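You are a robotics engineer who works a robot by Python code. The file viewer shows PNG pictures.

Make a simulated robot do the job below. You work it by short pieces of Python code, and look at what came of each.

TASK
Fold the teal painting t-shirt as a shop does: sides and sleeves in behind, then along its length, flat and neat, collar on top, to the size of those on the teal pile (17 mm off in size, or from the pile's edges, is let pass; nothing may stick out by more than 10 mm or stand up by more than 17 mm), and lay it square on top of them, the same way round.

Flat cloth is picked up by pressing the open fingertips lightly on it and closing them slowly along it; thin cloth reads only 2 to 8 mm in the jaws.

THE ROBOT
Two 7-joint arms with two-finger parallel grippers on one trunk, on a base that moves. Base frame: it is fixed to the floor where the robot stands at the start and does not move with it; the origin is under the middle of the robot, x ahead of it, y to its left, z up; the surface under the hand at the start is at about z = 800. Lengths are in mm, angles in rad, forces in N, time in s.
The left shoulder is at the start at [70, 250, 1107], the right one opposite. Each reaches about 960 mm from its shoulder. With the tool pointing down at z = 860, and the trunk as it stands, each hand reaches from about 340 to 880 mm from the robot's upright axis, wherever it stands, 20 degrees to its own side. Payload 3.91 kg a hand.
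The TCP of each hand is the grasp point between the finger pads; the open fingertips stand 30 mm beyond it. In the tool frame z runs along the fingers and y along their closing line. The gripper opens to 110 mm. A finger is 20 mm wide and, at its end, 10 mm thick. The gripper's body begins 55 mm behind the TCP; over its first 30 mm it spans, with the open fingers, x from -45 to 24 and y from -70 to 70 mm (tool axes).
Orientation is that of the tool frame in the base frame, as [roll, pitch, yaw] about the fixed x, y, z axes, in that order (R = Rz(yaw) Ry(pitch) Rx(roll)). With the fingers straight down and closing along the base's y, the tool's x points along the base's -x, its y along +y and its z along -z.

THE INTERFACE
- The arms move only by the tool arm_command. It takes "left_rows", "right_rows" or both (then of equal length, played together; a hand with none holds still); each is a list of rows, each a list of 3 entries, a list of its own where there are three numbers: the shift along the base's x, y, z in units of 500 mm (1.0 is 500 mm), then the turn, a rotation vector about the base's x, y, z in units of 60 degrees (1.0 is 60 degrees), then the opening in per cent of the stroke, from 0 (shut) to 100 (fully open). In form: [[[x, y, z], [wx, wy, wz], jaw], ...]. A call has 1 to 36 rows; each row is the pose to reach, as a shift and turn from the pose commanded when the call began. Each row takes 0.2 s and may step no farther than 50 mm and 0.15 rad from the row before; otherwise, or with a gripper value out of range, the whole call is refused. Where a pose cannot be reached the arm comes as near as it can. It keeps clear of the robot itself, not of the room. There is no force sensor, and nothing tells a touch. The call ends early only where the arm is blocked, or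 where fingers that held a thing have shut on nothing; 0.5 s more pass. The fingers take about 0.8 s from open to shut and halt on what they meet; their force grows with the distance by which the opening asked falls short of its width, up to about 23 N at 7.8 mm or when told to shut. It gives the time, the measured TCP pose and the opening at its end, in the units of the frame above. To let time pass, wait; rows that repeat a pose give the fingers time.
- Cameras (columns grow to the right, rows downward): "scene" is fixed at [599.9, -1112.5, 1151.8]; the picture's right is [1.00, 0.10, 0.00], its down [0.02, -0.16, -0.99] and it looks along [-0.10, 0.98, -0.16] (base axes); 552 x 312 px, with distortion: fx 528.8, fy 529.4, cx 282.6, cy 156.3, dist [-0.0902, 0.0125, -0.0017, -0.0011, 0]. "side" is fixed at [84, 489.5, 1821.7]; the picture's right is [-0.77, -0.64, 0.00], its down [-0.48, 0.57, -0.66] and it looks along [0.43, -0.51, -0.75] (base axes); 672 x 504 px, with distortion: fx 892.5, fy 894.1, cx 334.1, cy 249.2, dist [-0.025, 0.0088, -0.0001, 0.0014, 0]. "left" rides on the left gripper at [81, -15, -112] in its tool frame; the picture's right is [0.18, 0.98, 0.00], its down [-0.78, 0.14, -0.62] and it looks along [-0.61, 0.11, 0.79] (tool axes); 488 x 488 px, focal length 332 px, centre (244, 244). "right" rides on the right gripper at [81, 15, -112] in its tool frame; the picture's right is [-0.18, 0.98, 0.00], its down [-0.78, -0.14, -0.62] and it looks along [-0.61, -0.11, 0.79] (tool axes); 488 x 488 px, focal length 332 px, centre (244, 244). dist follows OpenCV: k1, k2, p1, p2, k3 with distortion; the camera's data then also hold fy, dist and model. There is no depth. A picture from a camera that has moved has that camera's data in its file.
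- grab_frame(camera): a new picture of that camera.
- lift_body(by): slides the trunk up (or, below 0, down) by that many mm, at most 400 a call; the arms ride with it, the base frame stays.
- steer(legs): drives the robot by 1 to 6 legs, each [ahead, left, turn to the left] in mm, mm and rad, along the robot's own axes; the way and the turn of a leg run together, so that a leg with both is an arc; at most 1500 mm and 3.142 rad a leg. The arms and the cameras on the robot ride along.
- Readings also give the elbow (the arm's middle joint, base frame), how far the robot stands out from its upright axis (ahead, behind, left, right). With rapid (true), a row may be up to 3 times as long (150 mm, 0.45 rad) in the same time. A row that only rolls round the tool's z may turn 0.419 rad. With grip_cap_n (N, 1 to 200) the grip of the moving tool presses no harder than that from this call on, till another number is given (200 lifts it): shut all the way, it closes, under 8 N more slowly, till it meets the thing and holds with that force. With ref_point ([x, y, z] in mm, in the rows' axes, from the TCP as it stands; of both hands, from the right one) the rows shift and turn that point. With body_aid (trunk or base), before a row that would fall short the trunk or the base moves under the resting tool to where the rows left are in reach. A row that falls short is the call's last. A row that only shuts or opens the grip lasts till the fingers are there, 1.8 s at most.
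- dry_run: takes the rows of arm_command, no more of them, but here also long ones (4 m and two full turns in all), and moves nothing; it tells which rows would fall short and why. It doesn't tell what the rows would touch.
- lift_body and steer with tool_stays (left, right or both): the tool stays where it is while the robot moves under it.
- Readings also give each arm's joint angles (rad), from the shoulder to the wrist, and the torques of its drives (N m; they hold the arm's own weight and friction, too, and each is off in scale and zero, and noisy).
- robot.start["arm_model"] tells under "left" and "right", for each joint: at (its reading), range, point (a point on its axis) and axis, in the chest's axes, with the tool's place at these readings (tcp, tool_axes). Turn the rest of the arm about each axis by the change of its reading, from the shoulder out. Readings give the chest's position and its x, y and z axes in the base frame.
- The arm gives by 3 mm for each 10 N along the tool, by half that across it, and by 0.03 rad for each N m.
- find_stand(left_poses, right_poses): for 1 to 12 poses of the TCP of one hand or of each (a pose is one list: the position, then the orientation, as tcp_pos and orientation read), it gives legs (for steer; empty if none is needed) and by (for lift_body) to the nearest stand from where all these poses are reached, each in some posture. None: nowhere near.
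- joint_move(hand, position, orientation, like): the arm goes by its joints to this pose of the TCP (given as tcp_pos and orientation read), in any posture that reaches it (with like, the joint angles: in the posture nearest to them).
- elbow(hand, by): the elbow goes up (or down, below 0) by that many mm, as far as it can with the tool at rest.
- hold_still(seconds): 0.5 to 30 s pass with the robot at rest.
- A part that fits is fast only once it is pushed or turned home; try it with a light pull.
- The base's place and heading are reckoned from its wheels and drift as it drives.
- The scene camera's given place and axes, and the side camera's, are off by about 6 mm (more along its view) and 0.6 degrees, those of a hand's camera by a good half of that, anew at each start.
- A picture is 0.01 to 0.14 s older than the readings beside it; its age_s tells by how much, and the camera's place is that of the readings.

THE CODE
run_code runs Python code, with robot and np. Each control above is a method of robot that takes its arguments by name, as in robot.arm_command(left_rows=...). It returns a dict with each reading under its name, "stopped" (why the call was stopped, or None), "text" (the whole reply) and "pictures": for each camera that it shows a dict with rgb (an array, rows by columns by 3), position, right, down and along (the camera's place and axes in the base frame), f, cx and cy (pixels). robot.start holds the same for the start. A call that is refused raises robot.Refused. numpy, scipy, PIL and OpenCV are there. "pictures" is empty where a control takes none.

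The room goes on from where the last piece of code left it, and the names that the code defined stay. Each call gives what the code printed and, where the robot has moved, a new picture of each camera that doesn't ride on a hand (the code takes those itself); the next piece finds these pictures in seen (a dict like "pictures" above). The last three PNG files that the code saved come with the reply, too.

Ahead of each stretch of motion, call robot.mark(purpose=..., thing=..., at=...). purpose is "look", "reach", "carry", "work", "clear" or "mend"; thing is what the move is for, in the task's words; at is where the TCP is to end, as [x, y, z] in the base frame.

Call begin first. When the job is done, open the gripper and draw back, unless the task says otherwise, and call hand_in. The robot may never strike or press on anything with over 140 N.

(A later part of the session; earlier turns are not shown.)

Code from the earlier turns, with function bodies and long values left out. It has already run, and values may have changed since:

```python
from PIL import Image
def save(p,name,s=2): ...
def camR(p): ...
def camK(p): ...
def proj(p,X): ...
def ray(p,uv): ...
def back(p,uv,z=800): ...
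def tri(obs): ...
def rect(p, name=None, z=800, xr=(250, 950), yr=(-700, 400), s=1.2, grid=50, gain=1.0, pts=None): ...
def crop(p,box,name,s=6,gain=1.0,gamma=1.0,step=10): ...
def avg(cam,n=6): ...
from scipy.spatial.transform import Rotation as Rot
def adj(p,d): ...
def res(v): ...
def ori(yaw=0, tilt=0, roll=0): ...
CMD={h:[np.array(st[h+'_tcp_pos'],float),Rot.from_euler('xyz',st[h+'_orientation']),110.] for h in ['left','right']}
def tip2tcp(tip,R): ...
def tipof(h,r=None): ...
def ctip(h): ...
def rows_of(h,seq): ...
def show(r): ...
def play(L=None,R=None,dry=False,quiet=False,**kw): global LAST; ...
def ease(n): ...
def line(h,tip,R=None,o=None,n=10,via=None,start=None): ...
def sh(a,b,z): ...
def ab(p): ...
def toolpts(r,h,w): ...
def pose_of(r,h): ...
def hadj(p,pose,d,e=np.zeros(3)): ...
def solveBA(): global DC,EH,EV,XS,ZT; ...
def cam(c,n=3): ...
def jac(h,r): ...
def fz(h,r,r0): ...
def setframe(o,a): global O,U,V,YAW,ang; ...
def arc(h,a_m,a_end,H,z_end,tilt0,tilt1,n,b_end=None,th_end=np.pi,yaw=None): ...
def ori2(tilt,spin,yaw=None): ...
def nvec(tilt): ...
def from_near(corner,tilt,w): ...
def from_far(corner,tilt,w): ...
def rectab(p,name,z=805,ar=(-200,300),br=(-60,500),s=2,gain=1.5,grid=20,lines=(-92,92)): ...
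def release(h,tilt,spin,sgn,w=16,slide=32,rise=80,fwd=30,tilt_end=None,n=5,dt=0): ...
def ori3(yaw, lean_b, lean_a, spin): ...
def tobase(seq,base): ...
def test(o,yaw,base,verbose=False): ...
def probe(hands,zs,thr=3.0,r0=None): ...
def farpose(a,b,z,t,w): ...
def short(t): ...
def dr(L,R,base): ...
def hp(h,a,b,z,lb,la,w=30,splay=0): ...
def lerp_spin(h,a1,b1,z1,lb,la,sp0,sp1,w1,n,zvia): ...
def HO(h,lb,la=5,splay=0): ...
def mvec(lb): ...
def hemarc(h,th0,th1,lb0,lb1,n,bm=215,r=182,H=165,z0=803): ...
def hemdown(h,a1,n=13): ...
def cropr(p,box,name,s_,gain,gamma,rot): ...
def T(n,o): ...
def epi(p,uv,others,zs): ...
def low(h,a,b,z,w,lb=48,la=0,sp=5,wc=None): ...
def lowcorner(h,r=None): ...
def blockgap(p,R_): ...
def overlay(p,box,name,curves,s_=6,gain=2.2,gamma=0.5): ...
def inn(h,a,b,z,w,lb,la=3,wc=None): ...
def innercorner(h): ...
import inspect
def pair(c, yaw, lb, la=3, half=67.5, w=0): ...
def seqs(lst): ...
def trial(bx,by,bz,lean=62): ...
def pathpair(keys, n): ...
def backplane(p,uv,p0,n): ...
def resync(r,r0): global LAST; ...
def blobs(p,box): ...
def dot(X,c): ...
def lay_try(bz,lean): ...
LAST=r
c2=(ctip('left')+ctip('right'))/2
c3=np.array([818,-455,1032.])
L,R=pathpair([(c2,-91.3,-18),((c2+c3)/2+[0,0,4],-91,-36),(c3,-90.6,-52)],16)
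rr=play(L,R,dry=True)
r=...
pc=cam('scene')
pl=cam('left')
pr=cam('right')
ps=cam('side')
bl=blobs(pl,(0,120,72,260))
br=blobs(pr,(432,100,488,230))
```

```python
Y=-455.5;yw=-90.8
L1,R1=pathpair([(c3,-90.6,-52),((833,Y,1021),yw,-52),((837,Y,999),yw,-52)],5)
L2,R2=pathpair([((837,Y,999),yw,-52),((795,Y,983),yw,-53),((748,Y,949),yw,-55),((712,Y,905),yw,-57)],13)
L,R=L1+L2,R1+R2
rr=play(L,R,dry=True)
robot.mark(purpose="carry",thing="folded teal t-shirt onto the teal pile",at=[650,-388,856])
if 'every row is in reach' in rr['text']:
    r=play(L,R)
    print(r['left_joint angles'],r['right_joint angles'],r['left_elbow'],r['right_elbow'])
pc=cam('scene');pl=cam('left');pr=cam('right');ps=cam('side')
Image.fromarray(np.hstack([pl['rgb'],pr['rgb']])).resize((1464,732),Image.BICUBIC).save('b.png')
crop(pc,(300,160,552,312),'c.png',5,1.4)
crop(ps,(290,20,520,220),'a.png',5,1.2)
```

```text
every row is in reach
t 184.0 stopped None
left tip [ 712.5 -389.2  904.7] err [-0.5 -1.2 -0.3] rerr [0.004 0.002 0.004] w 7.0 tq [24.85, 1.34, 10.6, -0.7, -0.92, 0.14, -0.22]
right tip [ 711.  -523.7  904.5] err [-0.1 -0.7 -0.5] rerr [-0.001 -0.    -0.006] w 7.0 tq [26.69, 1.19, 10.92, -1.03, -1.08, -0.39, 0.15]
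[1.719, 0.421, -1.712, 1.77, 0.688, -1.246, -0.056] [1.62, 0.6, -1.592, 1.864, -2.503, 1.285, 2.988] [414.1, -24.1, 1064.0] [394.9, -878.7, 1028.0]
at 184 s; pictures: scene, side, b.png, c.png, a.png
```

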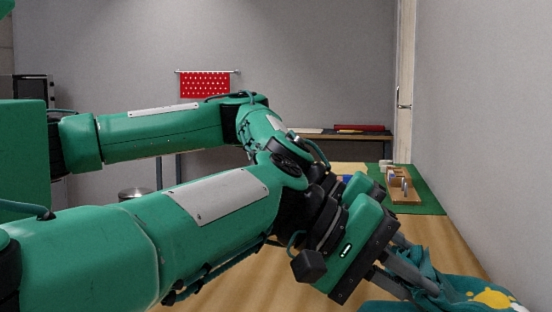

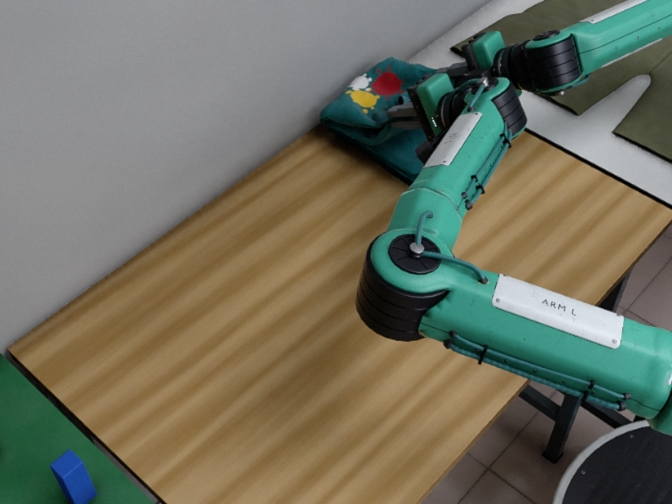

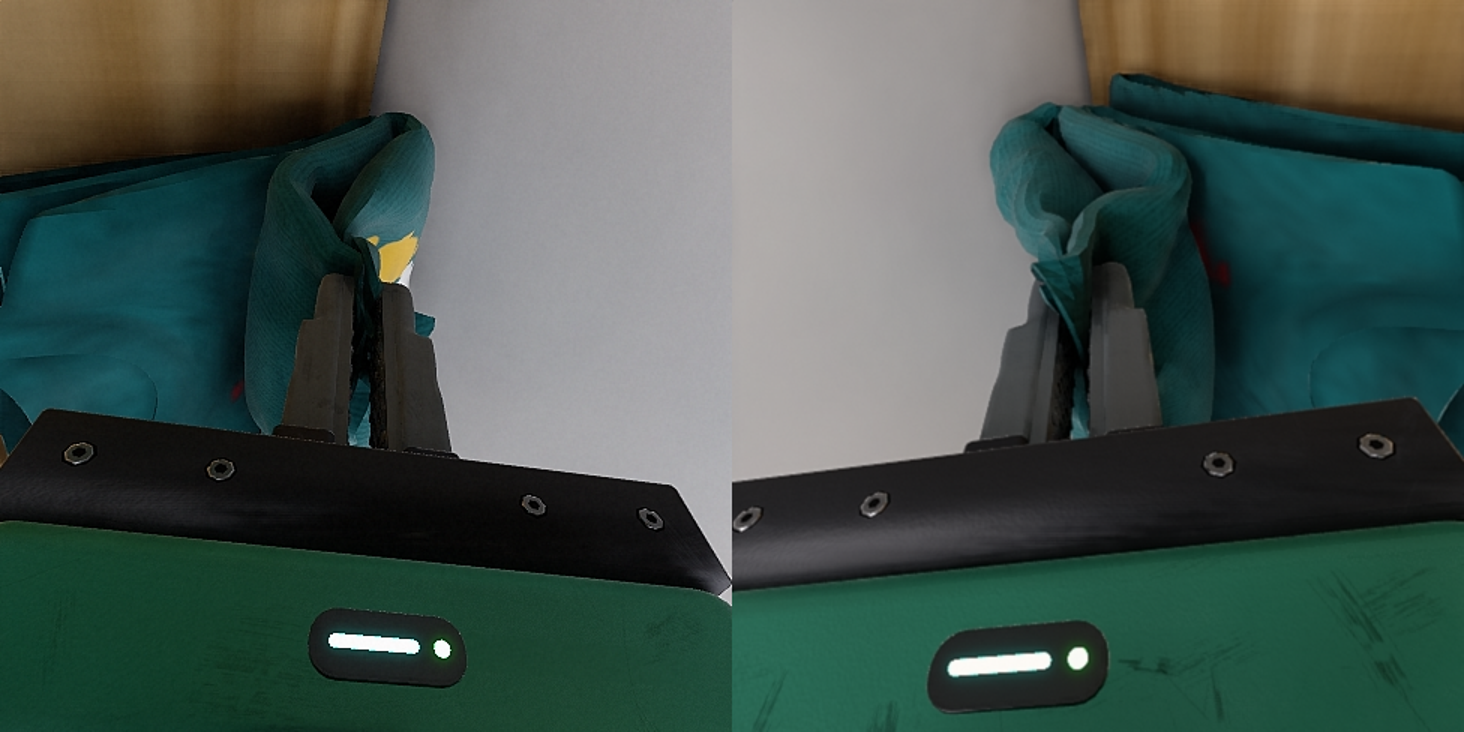

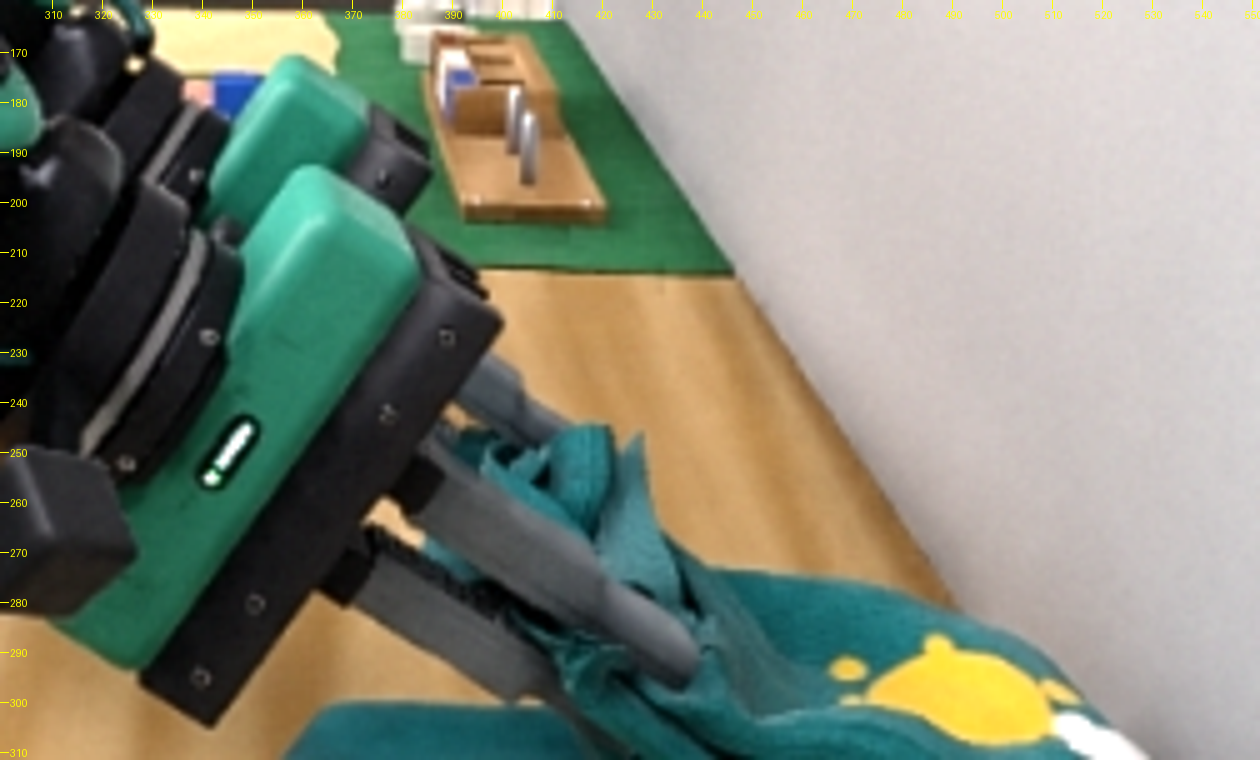

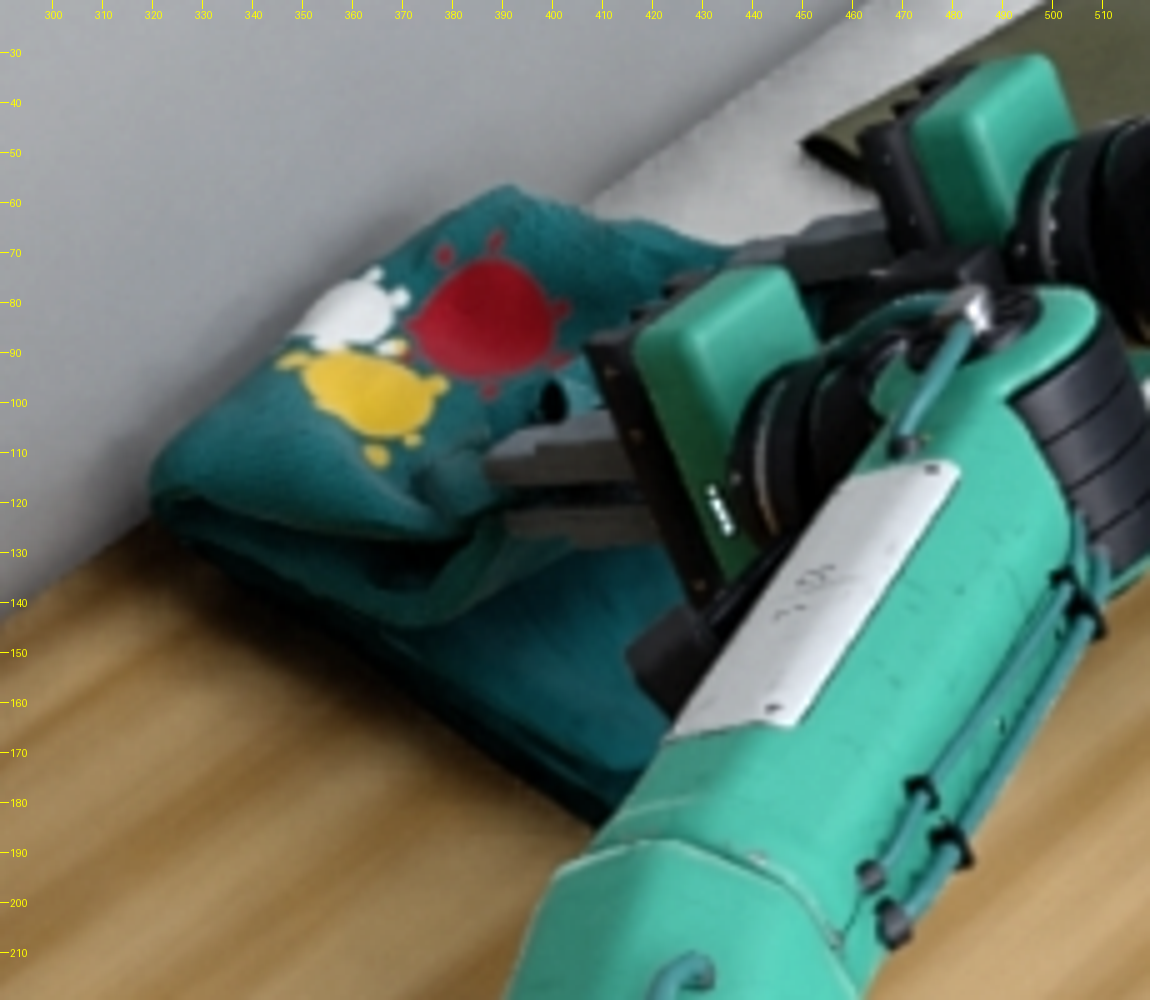

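```python
L,R=pathpair([((712,Y,905),yw,-57),((692,Y,876),yw,-56),((678,Y,848),yw,-55)],7)
rr=play(L,R,dry=True)
if 'every row is in reach' in rr['text']:
    r=play(L,R)
    print(r['left_joint angles'],r['right_joint angles'],r['left_elbow'],r['right_elbow'])
pc=cam('scene');pl=cam('left');pr=cam('right');ps=cam('side')
Image.fromarray(np.hstack([pl['rgb'],pr['rgb']])).resize((1464,732),Image.BICUBIC).save('b.png')
crop(pc,(300,190,552,312),'c.png',5,1.4)
crop(ps,(290,20,520,220),'a.png',5,1.2)
```

```text
every row is in reach
t 186.0 stopped None
left tip [ 678.5 -389.3  848. ] err [-0.4 -1.3 -0. ] rerr [0.001 0.001 0.003] w 7.0 tq [22.0, 0.55, 10.99, -0.44, -0.64, 0.01, -0.32]
right tip [ 676.2 -523.3  847.5] err [-0.8 -0.3 -0.5] rerr [ 0.004  0.001 -0.005] w 7.0 tq [24.36, 1.89, 10.43, 0.67, -0.99, -0.32, 0.14]
[1.644, 0.436, -1.752, 1.861, 0.606, -1.281, 0.037] [1.401, 0.621, -1.466, 1.955, -2.632, 1.372, 2.971] [414.9, -18.0, 1036.0] [386.1, -885.9, 958.0]
at 186 s; pictures: scene, side, b.png, c.png, a.png
```

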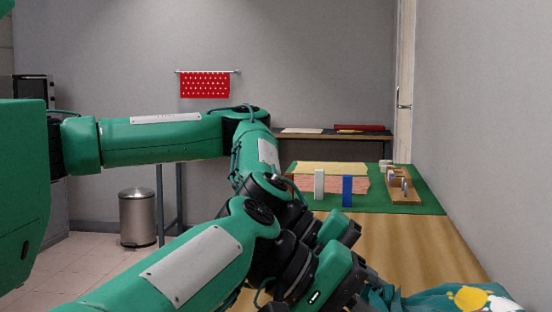

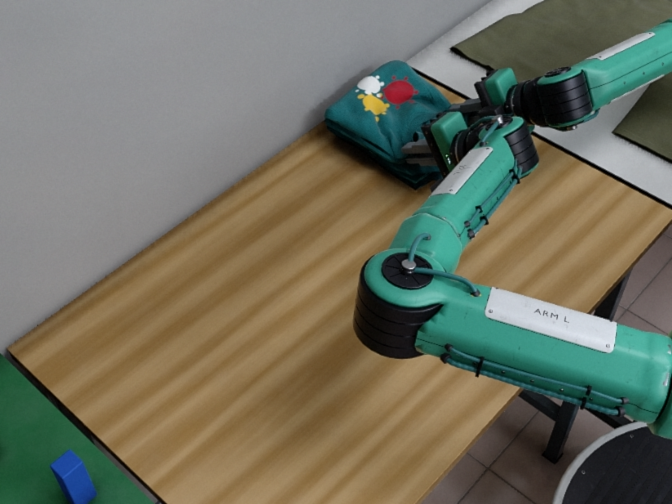

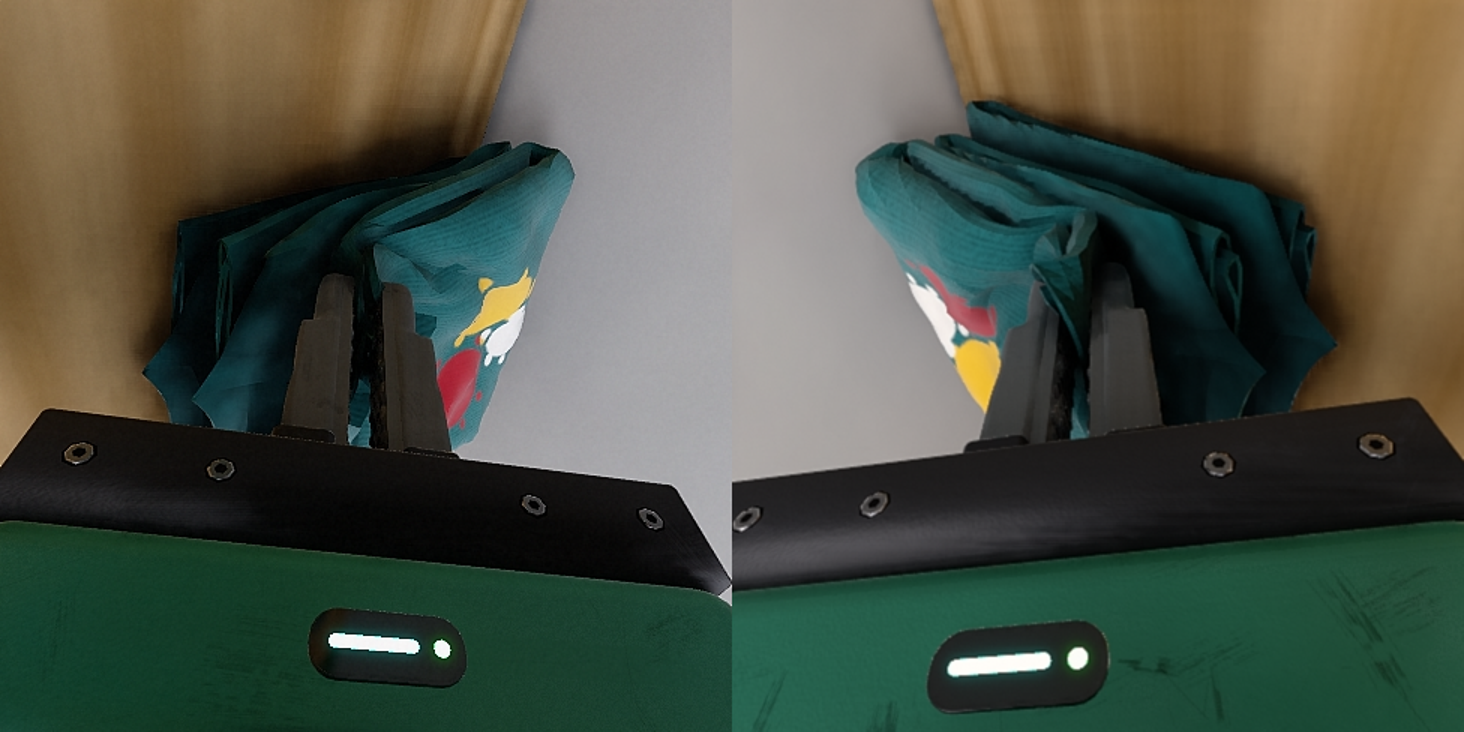

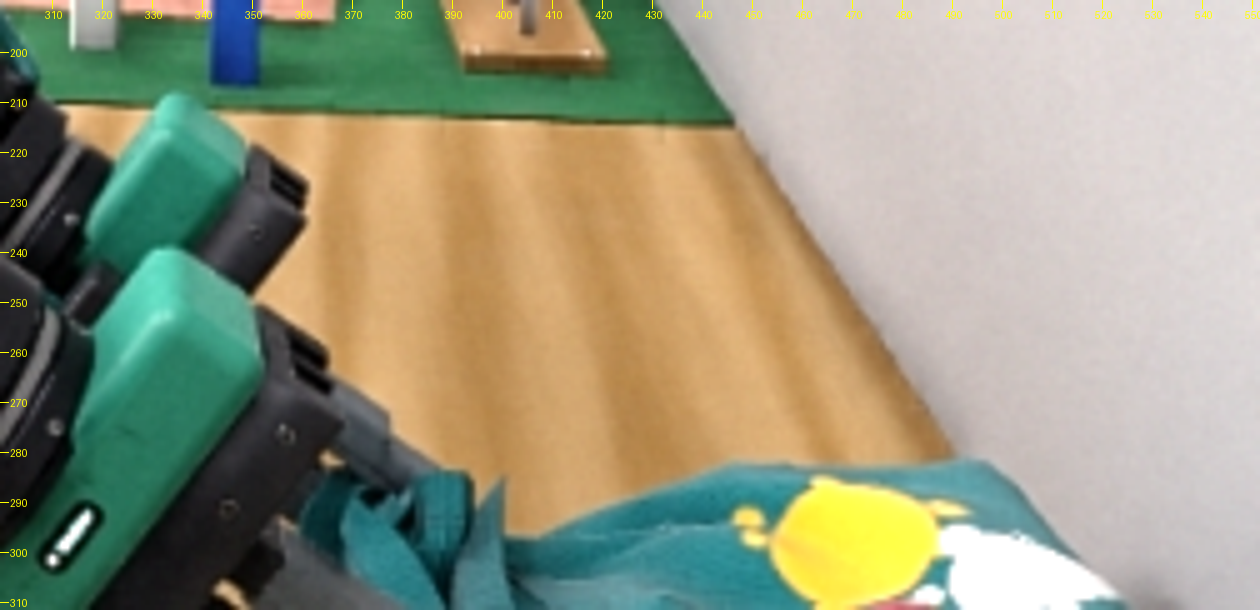

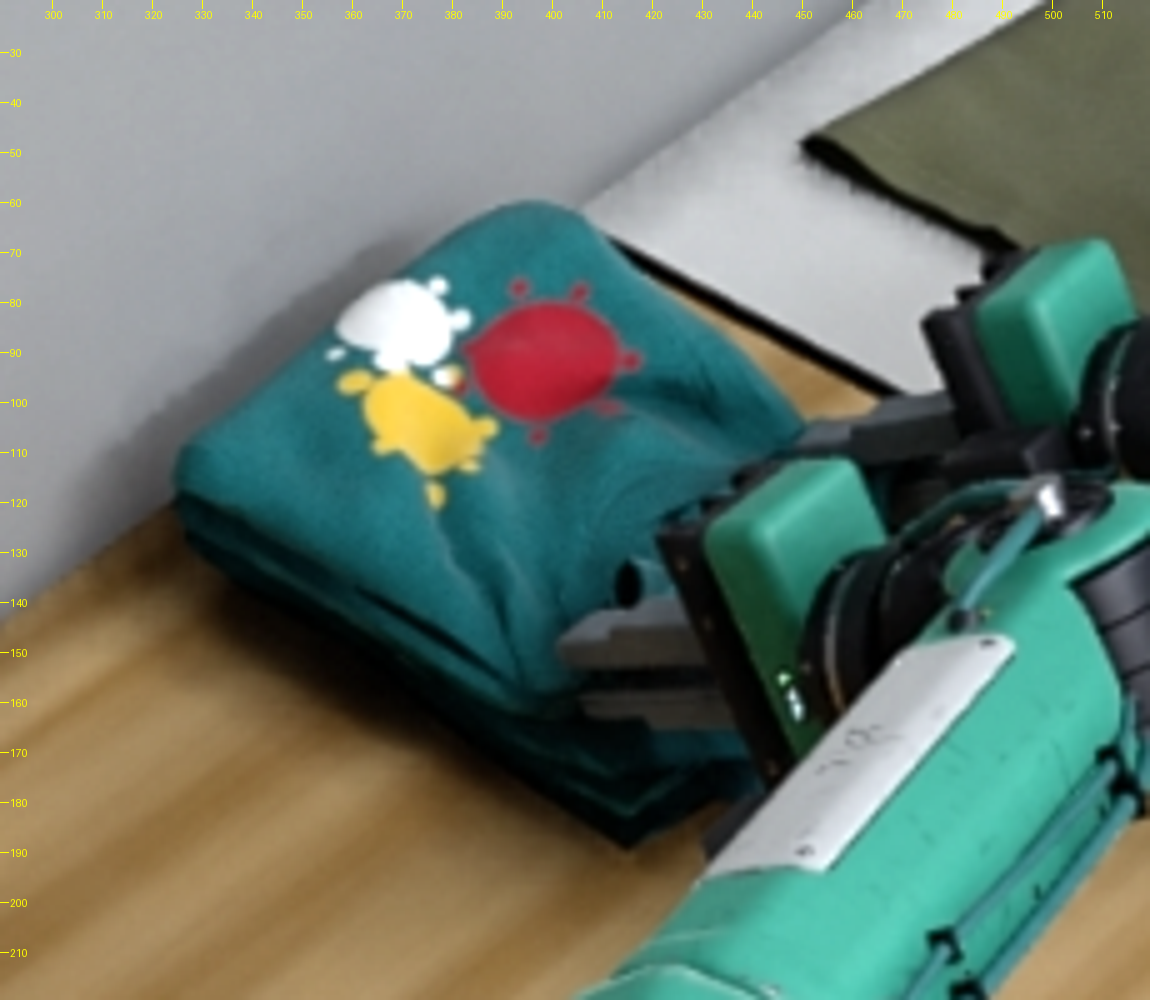

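```python
crop(pl,(90,80,400,300),'a.png',4,1.9,0.85)
crop(pr,(70,50,410,300),'b.png',4,1.7,0.85)
print(pl['position'],pr['position'])
bs=blobs(ps,(350,70,425,125));print(bs)
for z in (838,845,852):
    print(z,'FL',back(ps,(324.5,115),z).round(1),'FR',back(ps,(396,59.5),z+8).round(1))
print('pile',back(ps,(326.3,124.5),825).round(1),back(ps,(389,76.5),830).round(1))
def TT(name,obs):
    X=tri(obs) 
    return X
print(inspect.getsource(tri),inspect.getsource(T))
crop(pc,(420,265,552,312),'c.png',9,1.2)
```

```text
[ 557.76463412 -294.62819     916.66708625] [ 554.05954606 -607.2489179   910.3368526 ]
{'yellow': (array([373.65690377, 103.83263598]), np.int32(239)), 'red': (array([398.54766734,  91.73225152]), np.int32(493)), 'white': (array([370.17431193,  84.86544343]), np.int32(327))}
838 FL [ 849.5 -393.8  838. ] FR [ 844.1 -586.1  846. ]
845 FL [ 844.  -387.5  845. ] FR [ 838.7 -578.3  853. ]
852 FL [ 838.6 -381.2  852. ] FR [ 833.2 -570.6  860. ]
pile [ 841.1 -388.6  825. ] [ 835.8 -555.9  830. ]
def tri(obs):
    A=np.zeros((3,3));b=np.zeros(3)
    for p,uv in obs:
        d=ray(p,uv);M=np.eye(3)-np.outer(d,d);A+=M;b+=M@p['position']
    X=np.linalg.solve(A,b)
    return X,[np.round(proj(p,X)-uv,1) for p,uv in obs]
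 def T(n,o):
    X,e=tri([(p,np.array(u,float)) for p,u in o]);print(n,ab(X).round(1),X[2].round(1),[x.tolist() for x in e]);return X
at 186 s; pictures: a.png, b.png, c.png
```

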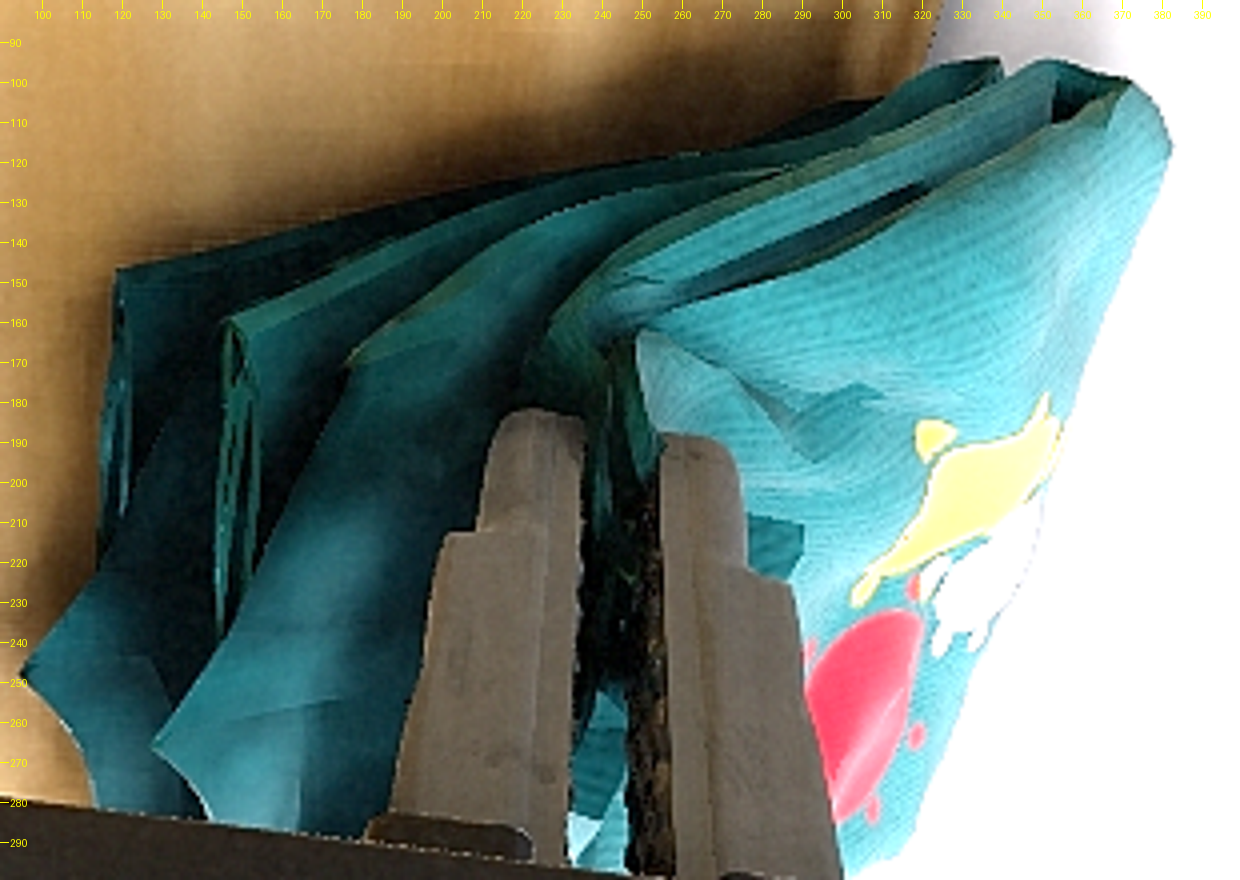

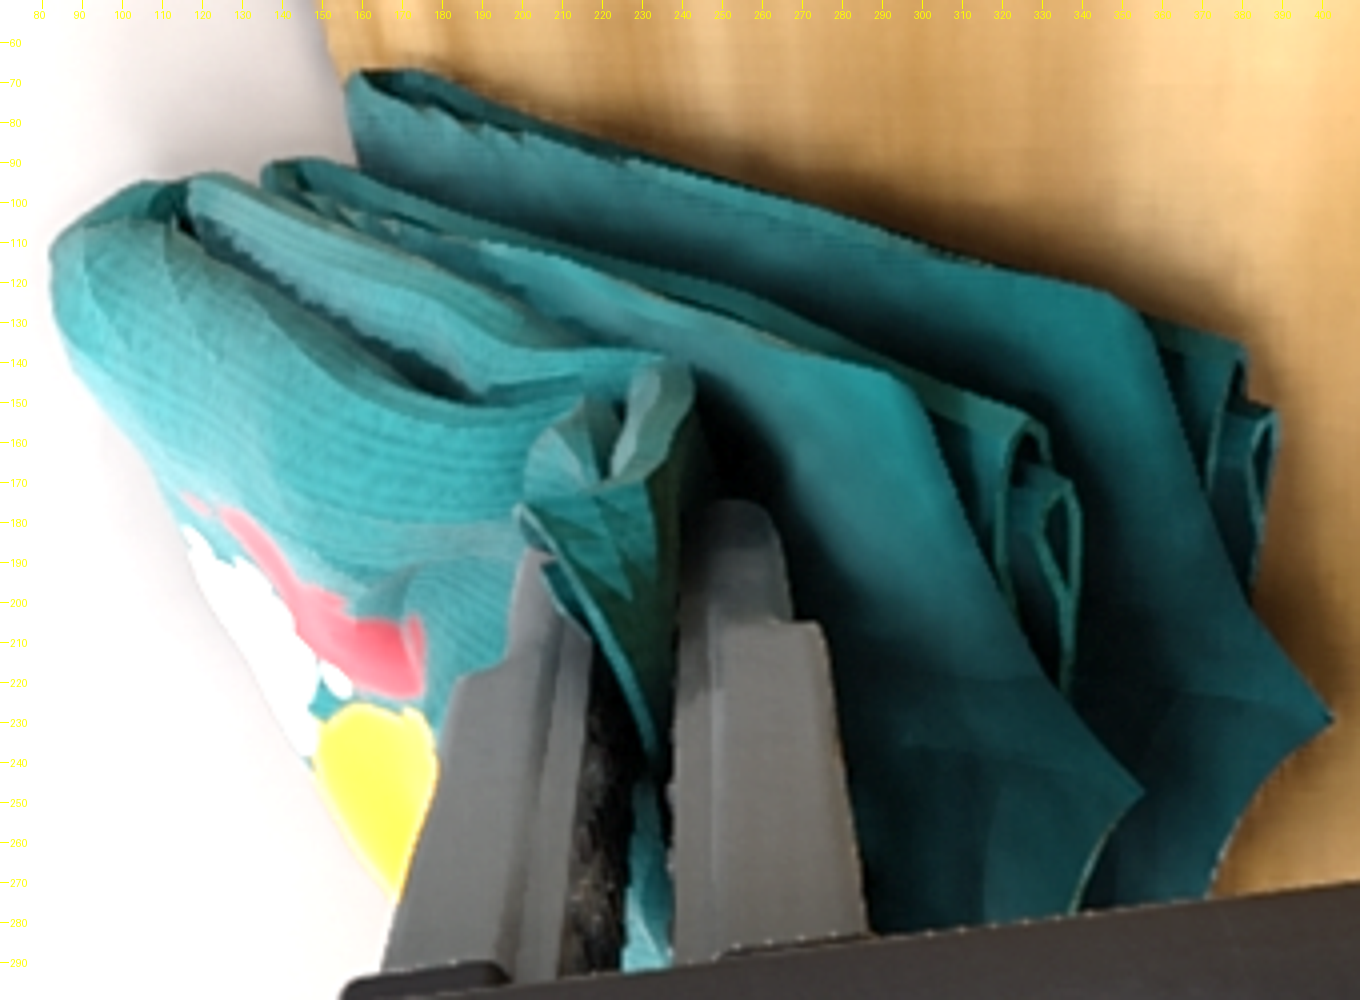

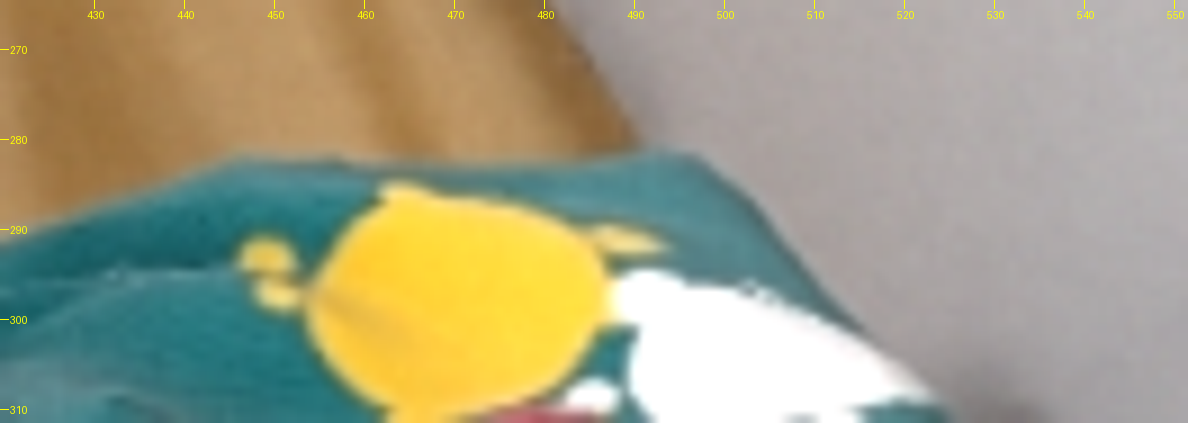

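```python
def T2(n,o):
    X,e=tri([(p,np.array(u,float)) for p,u in o]);print(n,X.round(1),[x.tolist() for x in e]);return X
T2('y near dot',[(ps,(376.3,118.5)),(pc,(448.8,293))])
T2('y near dot2',[(ps,(383.5,112.7)),(pc,(450,297.5))])
T2('y far blob',[(ps,(360,96)),(pc,(489,291))])
T2('y left nub',[(ps,(366,109)),(pc,(465,285.5))])
T2('y centre',[(ps,(373.6,103.8)),(pc,(470.5,298.5))])
T2('y centre hands',[(pl,(334,203)),(pr,(163,245))])
T2('red centre hands',[(pl,(306,255)),(pr,(152,205))])
for nm,p,uv,y in [('pileFL',pl,(339,94),-373),('pk FL bottom',pl,(350,95),-370),('pk FL tip',pl,(372,100),-370),('pk FL top',pl,(382,116),-378),('pile L shoulder',pl,(176,170),-370),('pile L hem',pl,(146,160),-368),('pk L mid',pl,(290,122),-370),
                  ('pileFR',pr,(135,94),-540),('pk FR bottom',pr,(122,94),-542),('pk FR tip',pr,(103,95),-545),('pk FR top',pr,(82,113),-540),('pile R shoulder',pr,(295,144),-542),('pile R hem',pr,(329,155),-543),('pk R near',pr,(238,138),-548)]:
    print(nm,backplane(p,uv,[0,y,0],np.array([0,1.,0])).round(1))
for nm,p,uv,z in [('pile L tip',pl,(127.5,266),822),('pile R tip',pr,(355.5,247.5),822),('low L tip',pl,(94,248),805),('low R tip',pr,(402.5,229),805),('pile L sh',pl,(176,170),829),('pile R sh',pr,(295,144),829)]:
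    print(nm,back(p,uv,z).round(1))
```

```text
y near dot [ 761.7 -422.   860.8] [[-0.4, -0.5], [-0.8, 0.5]]
y near dot2 [ 760.  -439.6  862.3] [[-0.2, -0.3], [-0.4, 0.3]]
y far blob [ 810.2 -439.1  872.1] [[-0.3, -0.4], [-0.6, 0.5]]
y left nub [ 782.8 -420.4  871.2] [[-0.5, -0.7], [-1.0, 0.7]]
y centre [ 785.4 -445.4  864.1] [[-0.1, -0.2], [-0.4, 0.3]]
y centre hands [ 796.5 -433.6  866.8] [[1.0, 0.4], [0.9, -0.4]]
red centre hands [ 780.3 -482.5  865. ] [[0.4, 0.2], [0.5, -0.2]]
pileFL [ 860.4 -373.   819.3]
pk FL bottom [ 857.4 -370.   829.7]
pk FL tip [ 866.3 -370.   846.7]
pk FL top [ 862.8 -378.   860.5]
pile L shoulder [ 652.6 -370.   827.7]
pile L hem [ 645.9 -368.   816.5]
pk L mid [ 751.9 -370.   829.7]
pileFR [ 860.4 -540.   824.1]
pk FR bottom [ 867.3 -542.   832.9]
pk FR tip [ 873.4 -545.   846.9]
pk FR top [ 862.8 -540.   870.5]
pile R shoulder [ 663.1 -542.   819.4]
pile R hem [ 641.9 -543.   820.3]
pk R near [ 680.5 -548.   837.4]
pile L tip [ 628.  -416.1  822. ]
pile R tip [ 626.1 -503.9  822. ]
low L tip [ 622.7 -412.4  805. ]
low R tip [ 615.8 -509.3  805. ]
pile L sh [ 651.2 -368.9  829. ]
pile R sh [ 651.6 -548.9  829. ]
at 186 s; pictures: none, as the robot has not moved
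```

```python
Y2=-452.5
L,R=pathpair([((678,Y,848),yw,-55),((672,Y2,841),yw,-55)],3)
up=np.array([np.cos(np.radians(55)),0,np.sin(np.radians(55))])
c4=np.array([672,Y2,841.])+6.5*up
for s in (0.5,1,1):
    p=pair(np.array([672,Y2,841.])+6.5*s*up,yw,-55,w=7+13*s);L.append(p[0]);R.append(p[1])
L3,R3=pathpair([(c4,yw,-55,20),(c4+[-35,0,-1],yw,-53,20),(c4+[-70,0,4],yw,-48,20)],8)
rr=play(L+L3,R+R3,dry=True)
r=play(L,R)
print(r['left_joint angles'],r['right_joint angles'],r['left_elbow'],r['right_elbow'])
pc=cam('scene');pl=cam('left');pr=cam('right');ps=cam('side')
Image.fromarray(np.hstack([pl['rgb'][40:330,60:430],pr['rgb'][40:330,60:430]])).point(lambda v:min(255,int(255*(v*1.6/255)**0.85))).resize((1850,725),Image.BICUBIC).save('b.png')
crop(pc,(300,220,552,312),'c.png',5,1.4)
crop(ps,(300,40,510,200),'a.png',6,1.3)
```

```text
every row is in reach
t 187.6 stopped None
left tip [ 676.7 -385.8  846.2] err [ 0.  -0.8 -0.2] rerr [0.    0.002 0.002] w 20.4 tq [22.85, 0.91, 10.48, 0.4, -0.87, -0.13, -0.25]
right tip [ 674.4 -521.   845.5] err [-0.4 -1.  -0.8] rerr [ 0.004  0.003 -0.005] w 20.4 tq [25.2, 2.09, 10.46, 1.36, -0.93, -0.4, 0.16]
[1.639, 0.445, -1.752, 1.869, 0.604, -1.281, 0.037] [1.395, 0.616, -1.464, 1.958, -2.639, 1.377, 2.972] [413.9, -15.2, 1035.0] [387.0, -885.0, 956.0]
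at 188 s; pictures: scene, side, b.png, c.png, a.png
```

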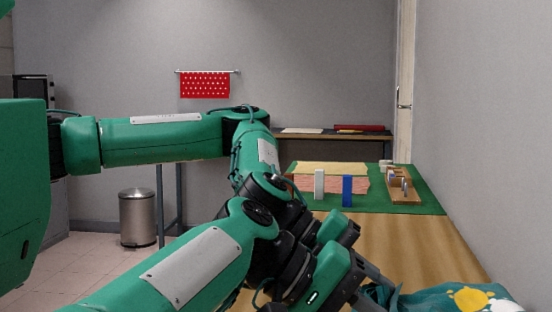

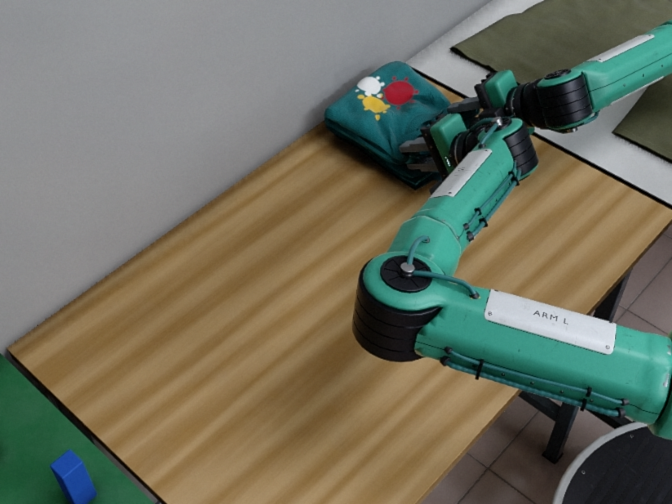

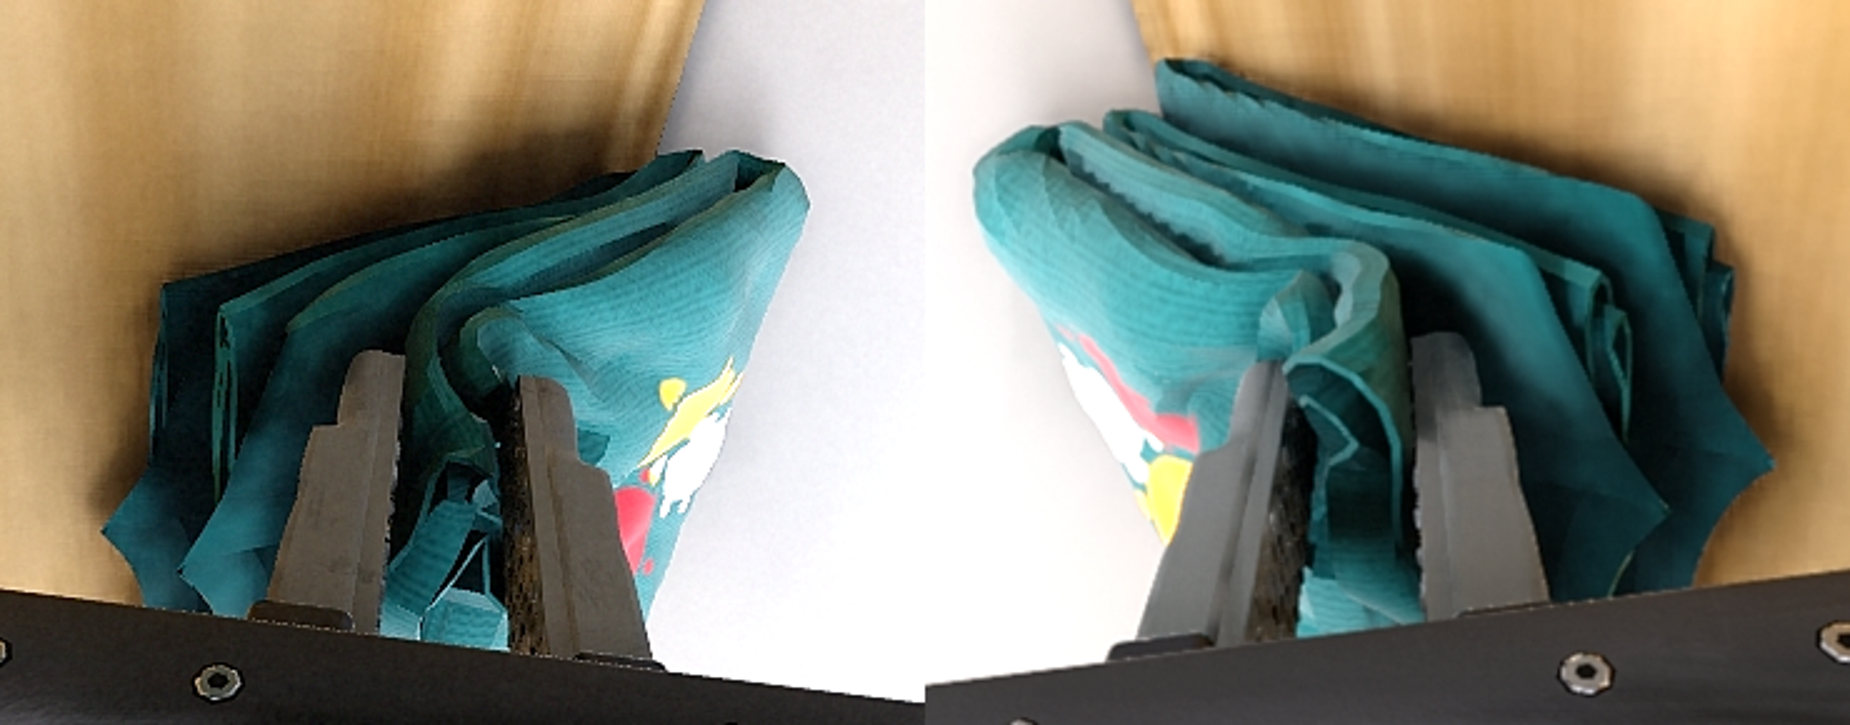

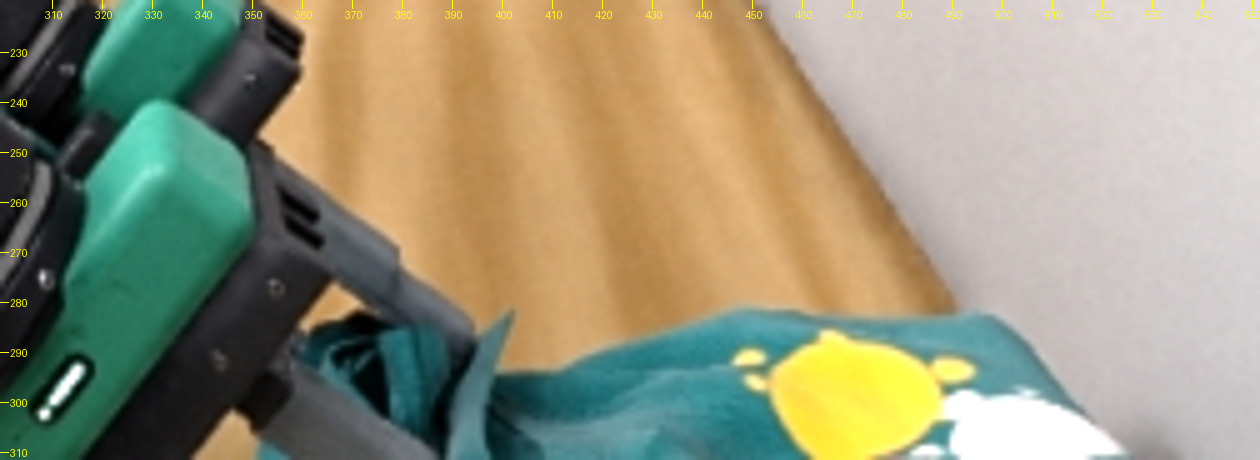

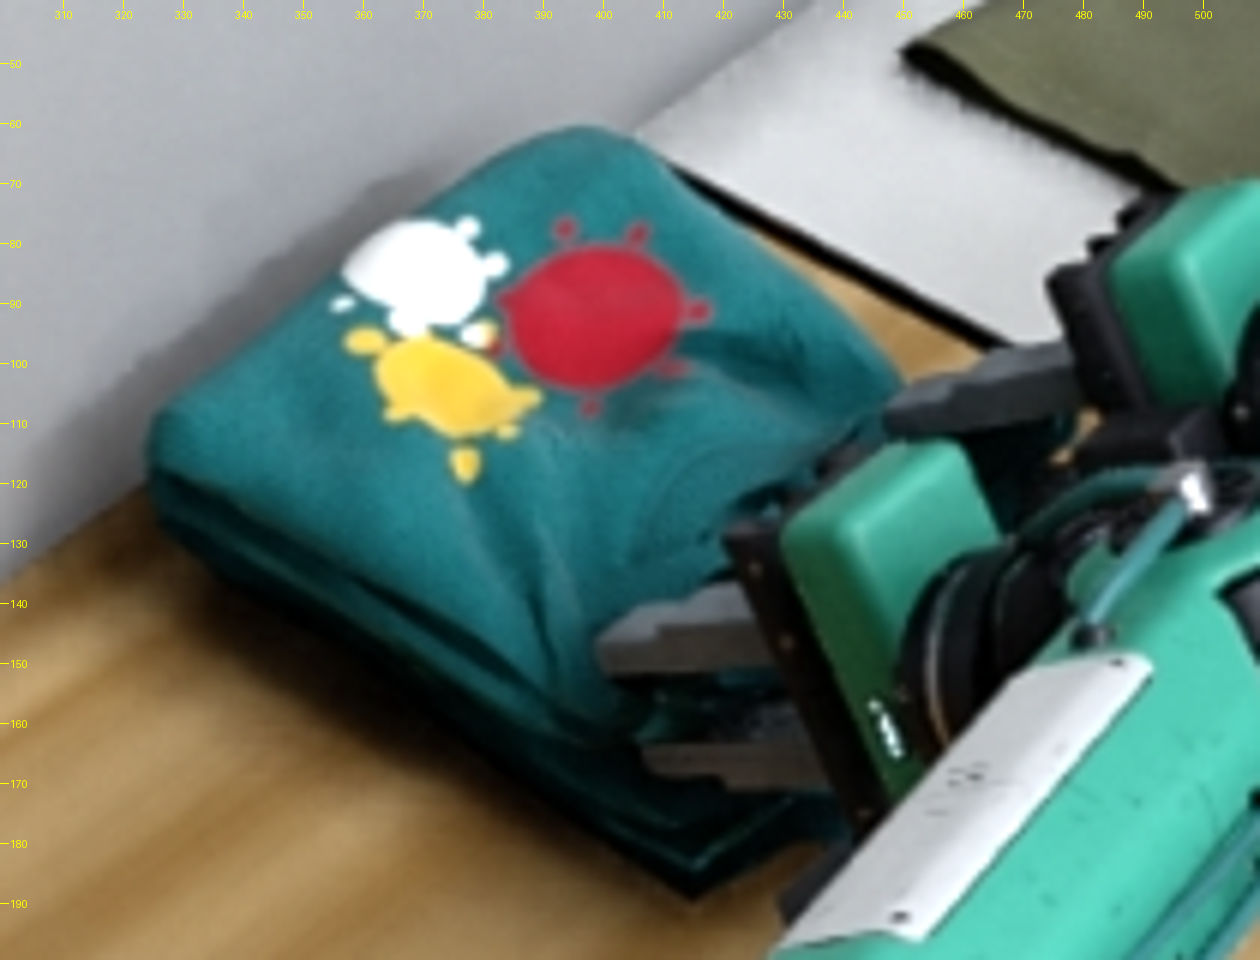

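```python
robot.mark(purpose="clear",thing="folded teal t-shirt",at=[585,-385,870])
L,R=pathpair([(c4,yw,-55,20),(c4+[-30,0,-1],yw,-53,21)],6)
r=play(L,R)
print(r['left_joint angles'],r['right_joint angles'],r['left_elbow'],r['right_elbow'])
def look3():
    global pc,pl,pr,ps
    pc=cam('scene');pl=cam('left');pr=cam('right');ps=cam('side')
    Image.fromarray(np.hstack([pl['rgb'][40:330,60:430],pr['rgb'][40:330,60:430]])).point(lambda v:min(255,int(255*(v*1.6/255)**0.85))).resize((1850,725),Image.BICUBIC).save('b.png')
    crop(pc,(300,220,552,312),'c.png',5,1.4)
    crop(ps,(300,40,510,200),'a.png',6,1.3)
look3()
```

```text
t 189.3 stopped None
left tip [ 646.3 -386.   845.5] err [-0.4 -1.   0.2] rerr [-0.004 -0.001  0.002] w 20.4 tq [21.57, 0.15, 10.54, 0.74, -0.83, 0.05, -0.19]
right tip [ 645.1 -520.7  844.1] err [ 0.3 -0.7 -1.2] rerr [ 0.001 -0.001 -0.003] w 20.0 tq [23.64, 1.99, 9.63, 1.27, -0.93, -0.33, 0.19]
[1.651, 0.459, -1.752, 1.948, 0.635, -1.33, 0.07] [1.337, 0.625, -1.398, 2.035, -2.632, 1.461, 2.953] [411.0, -10.0, 1039.0] [380.9, -888.1, 939.3]
at 189 s; pictures: scene, side, b.png, c.png, a.png
```

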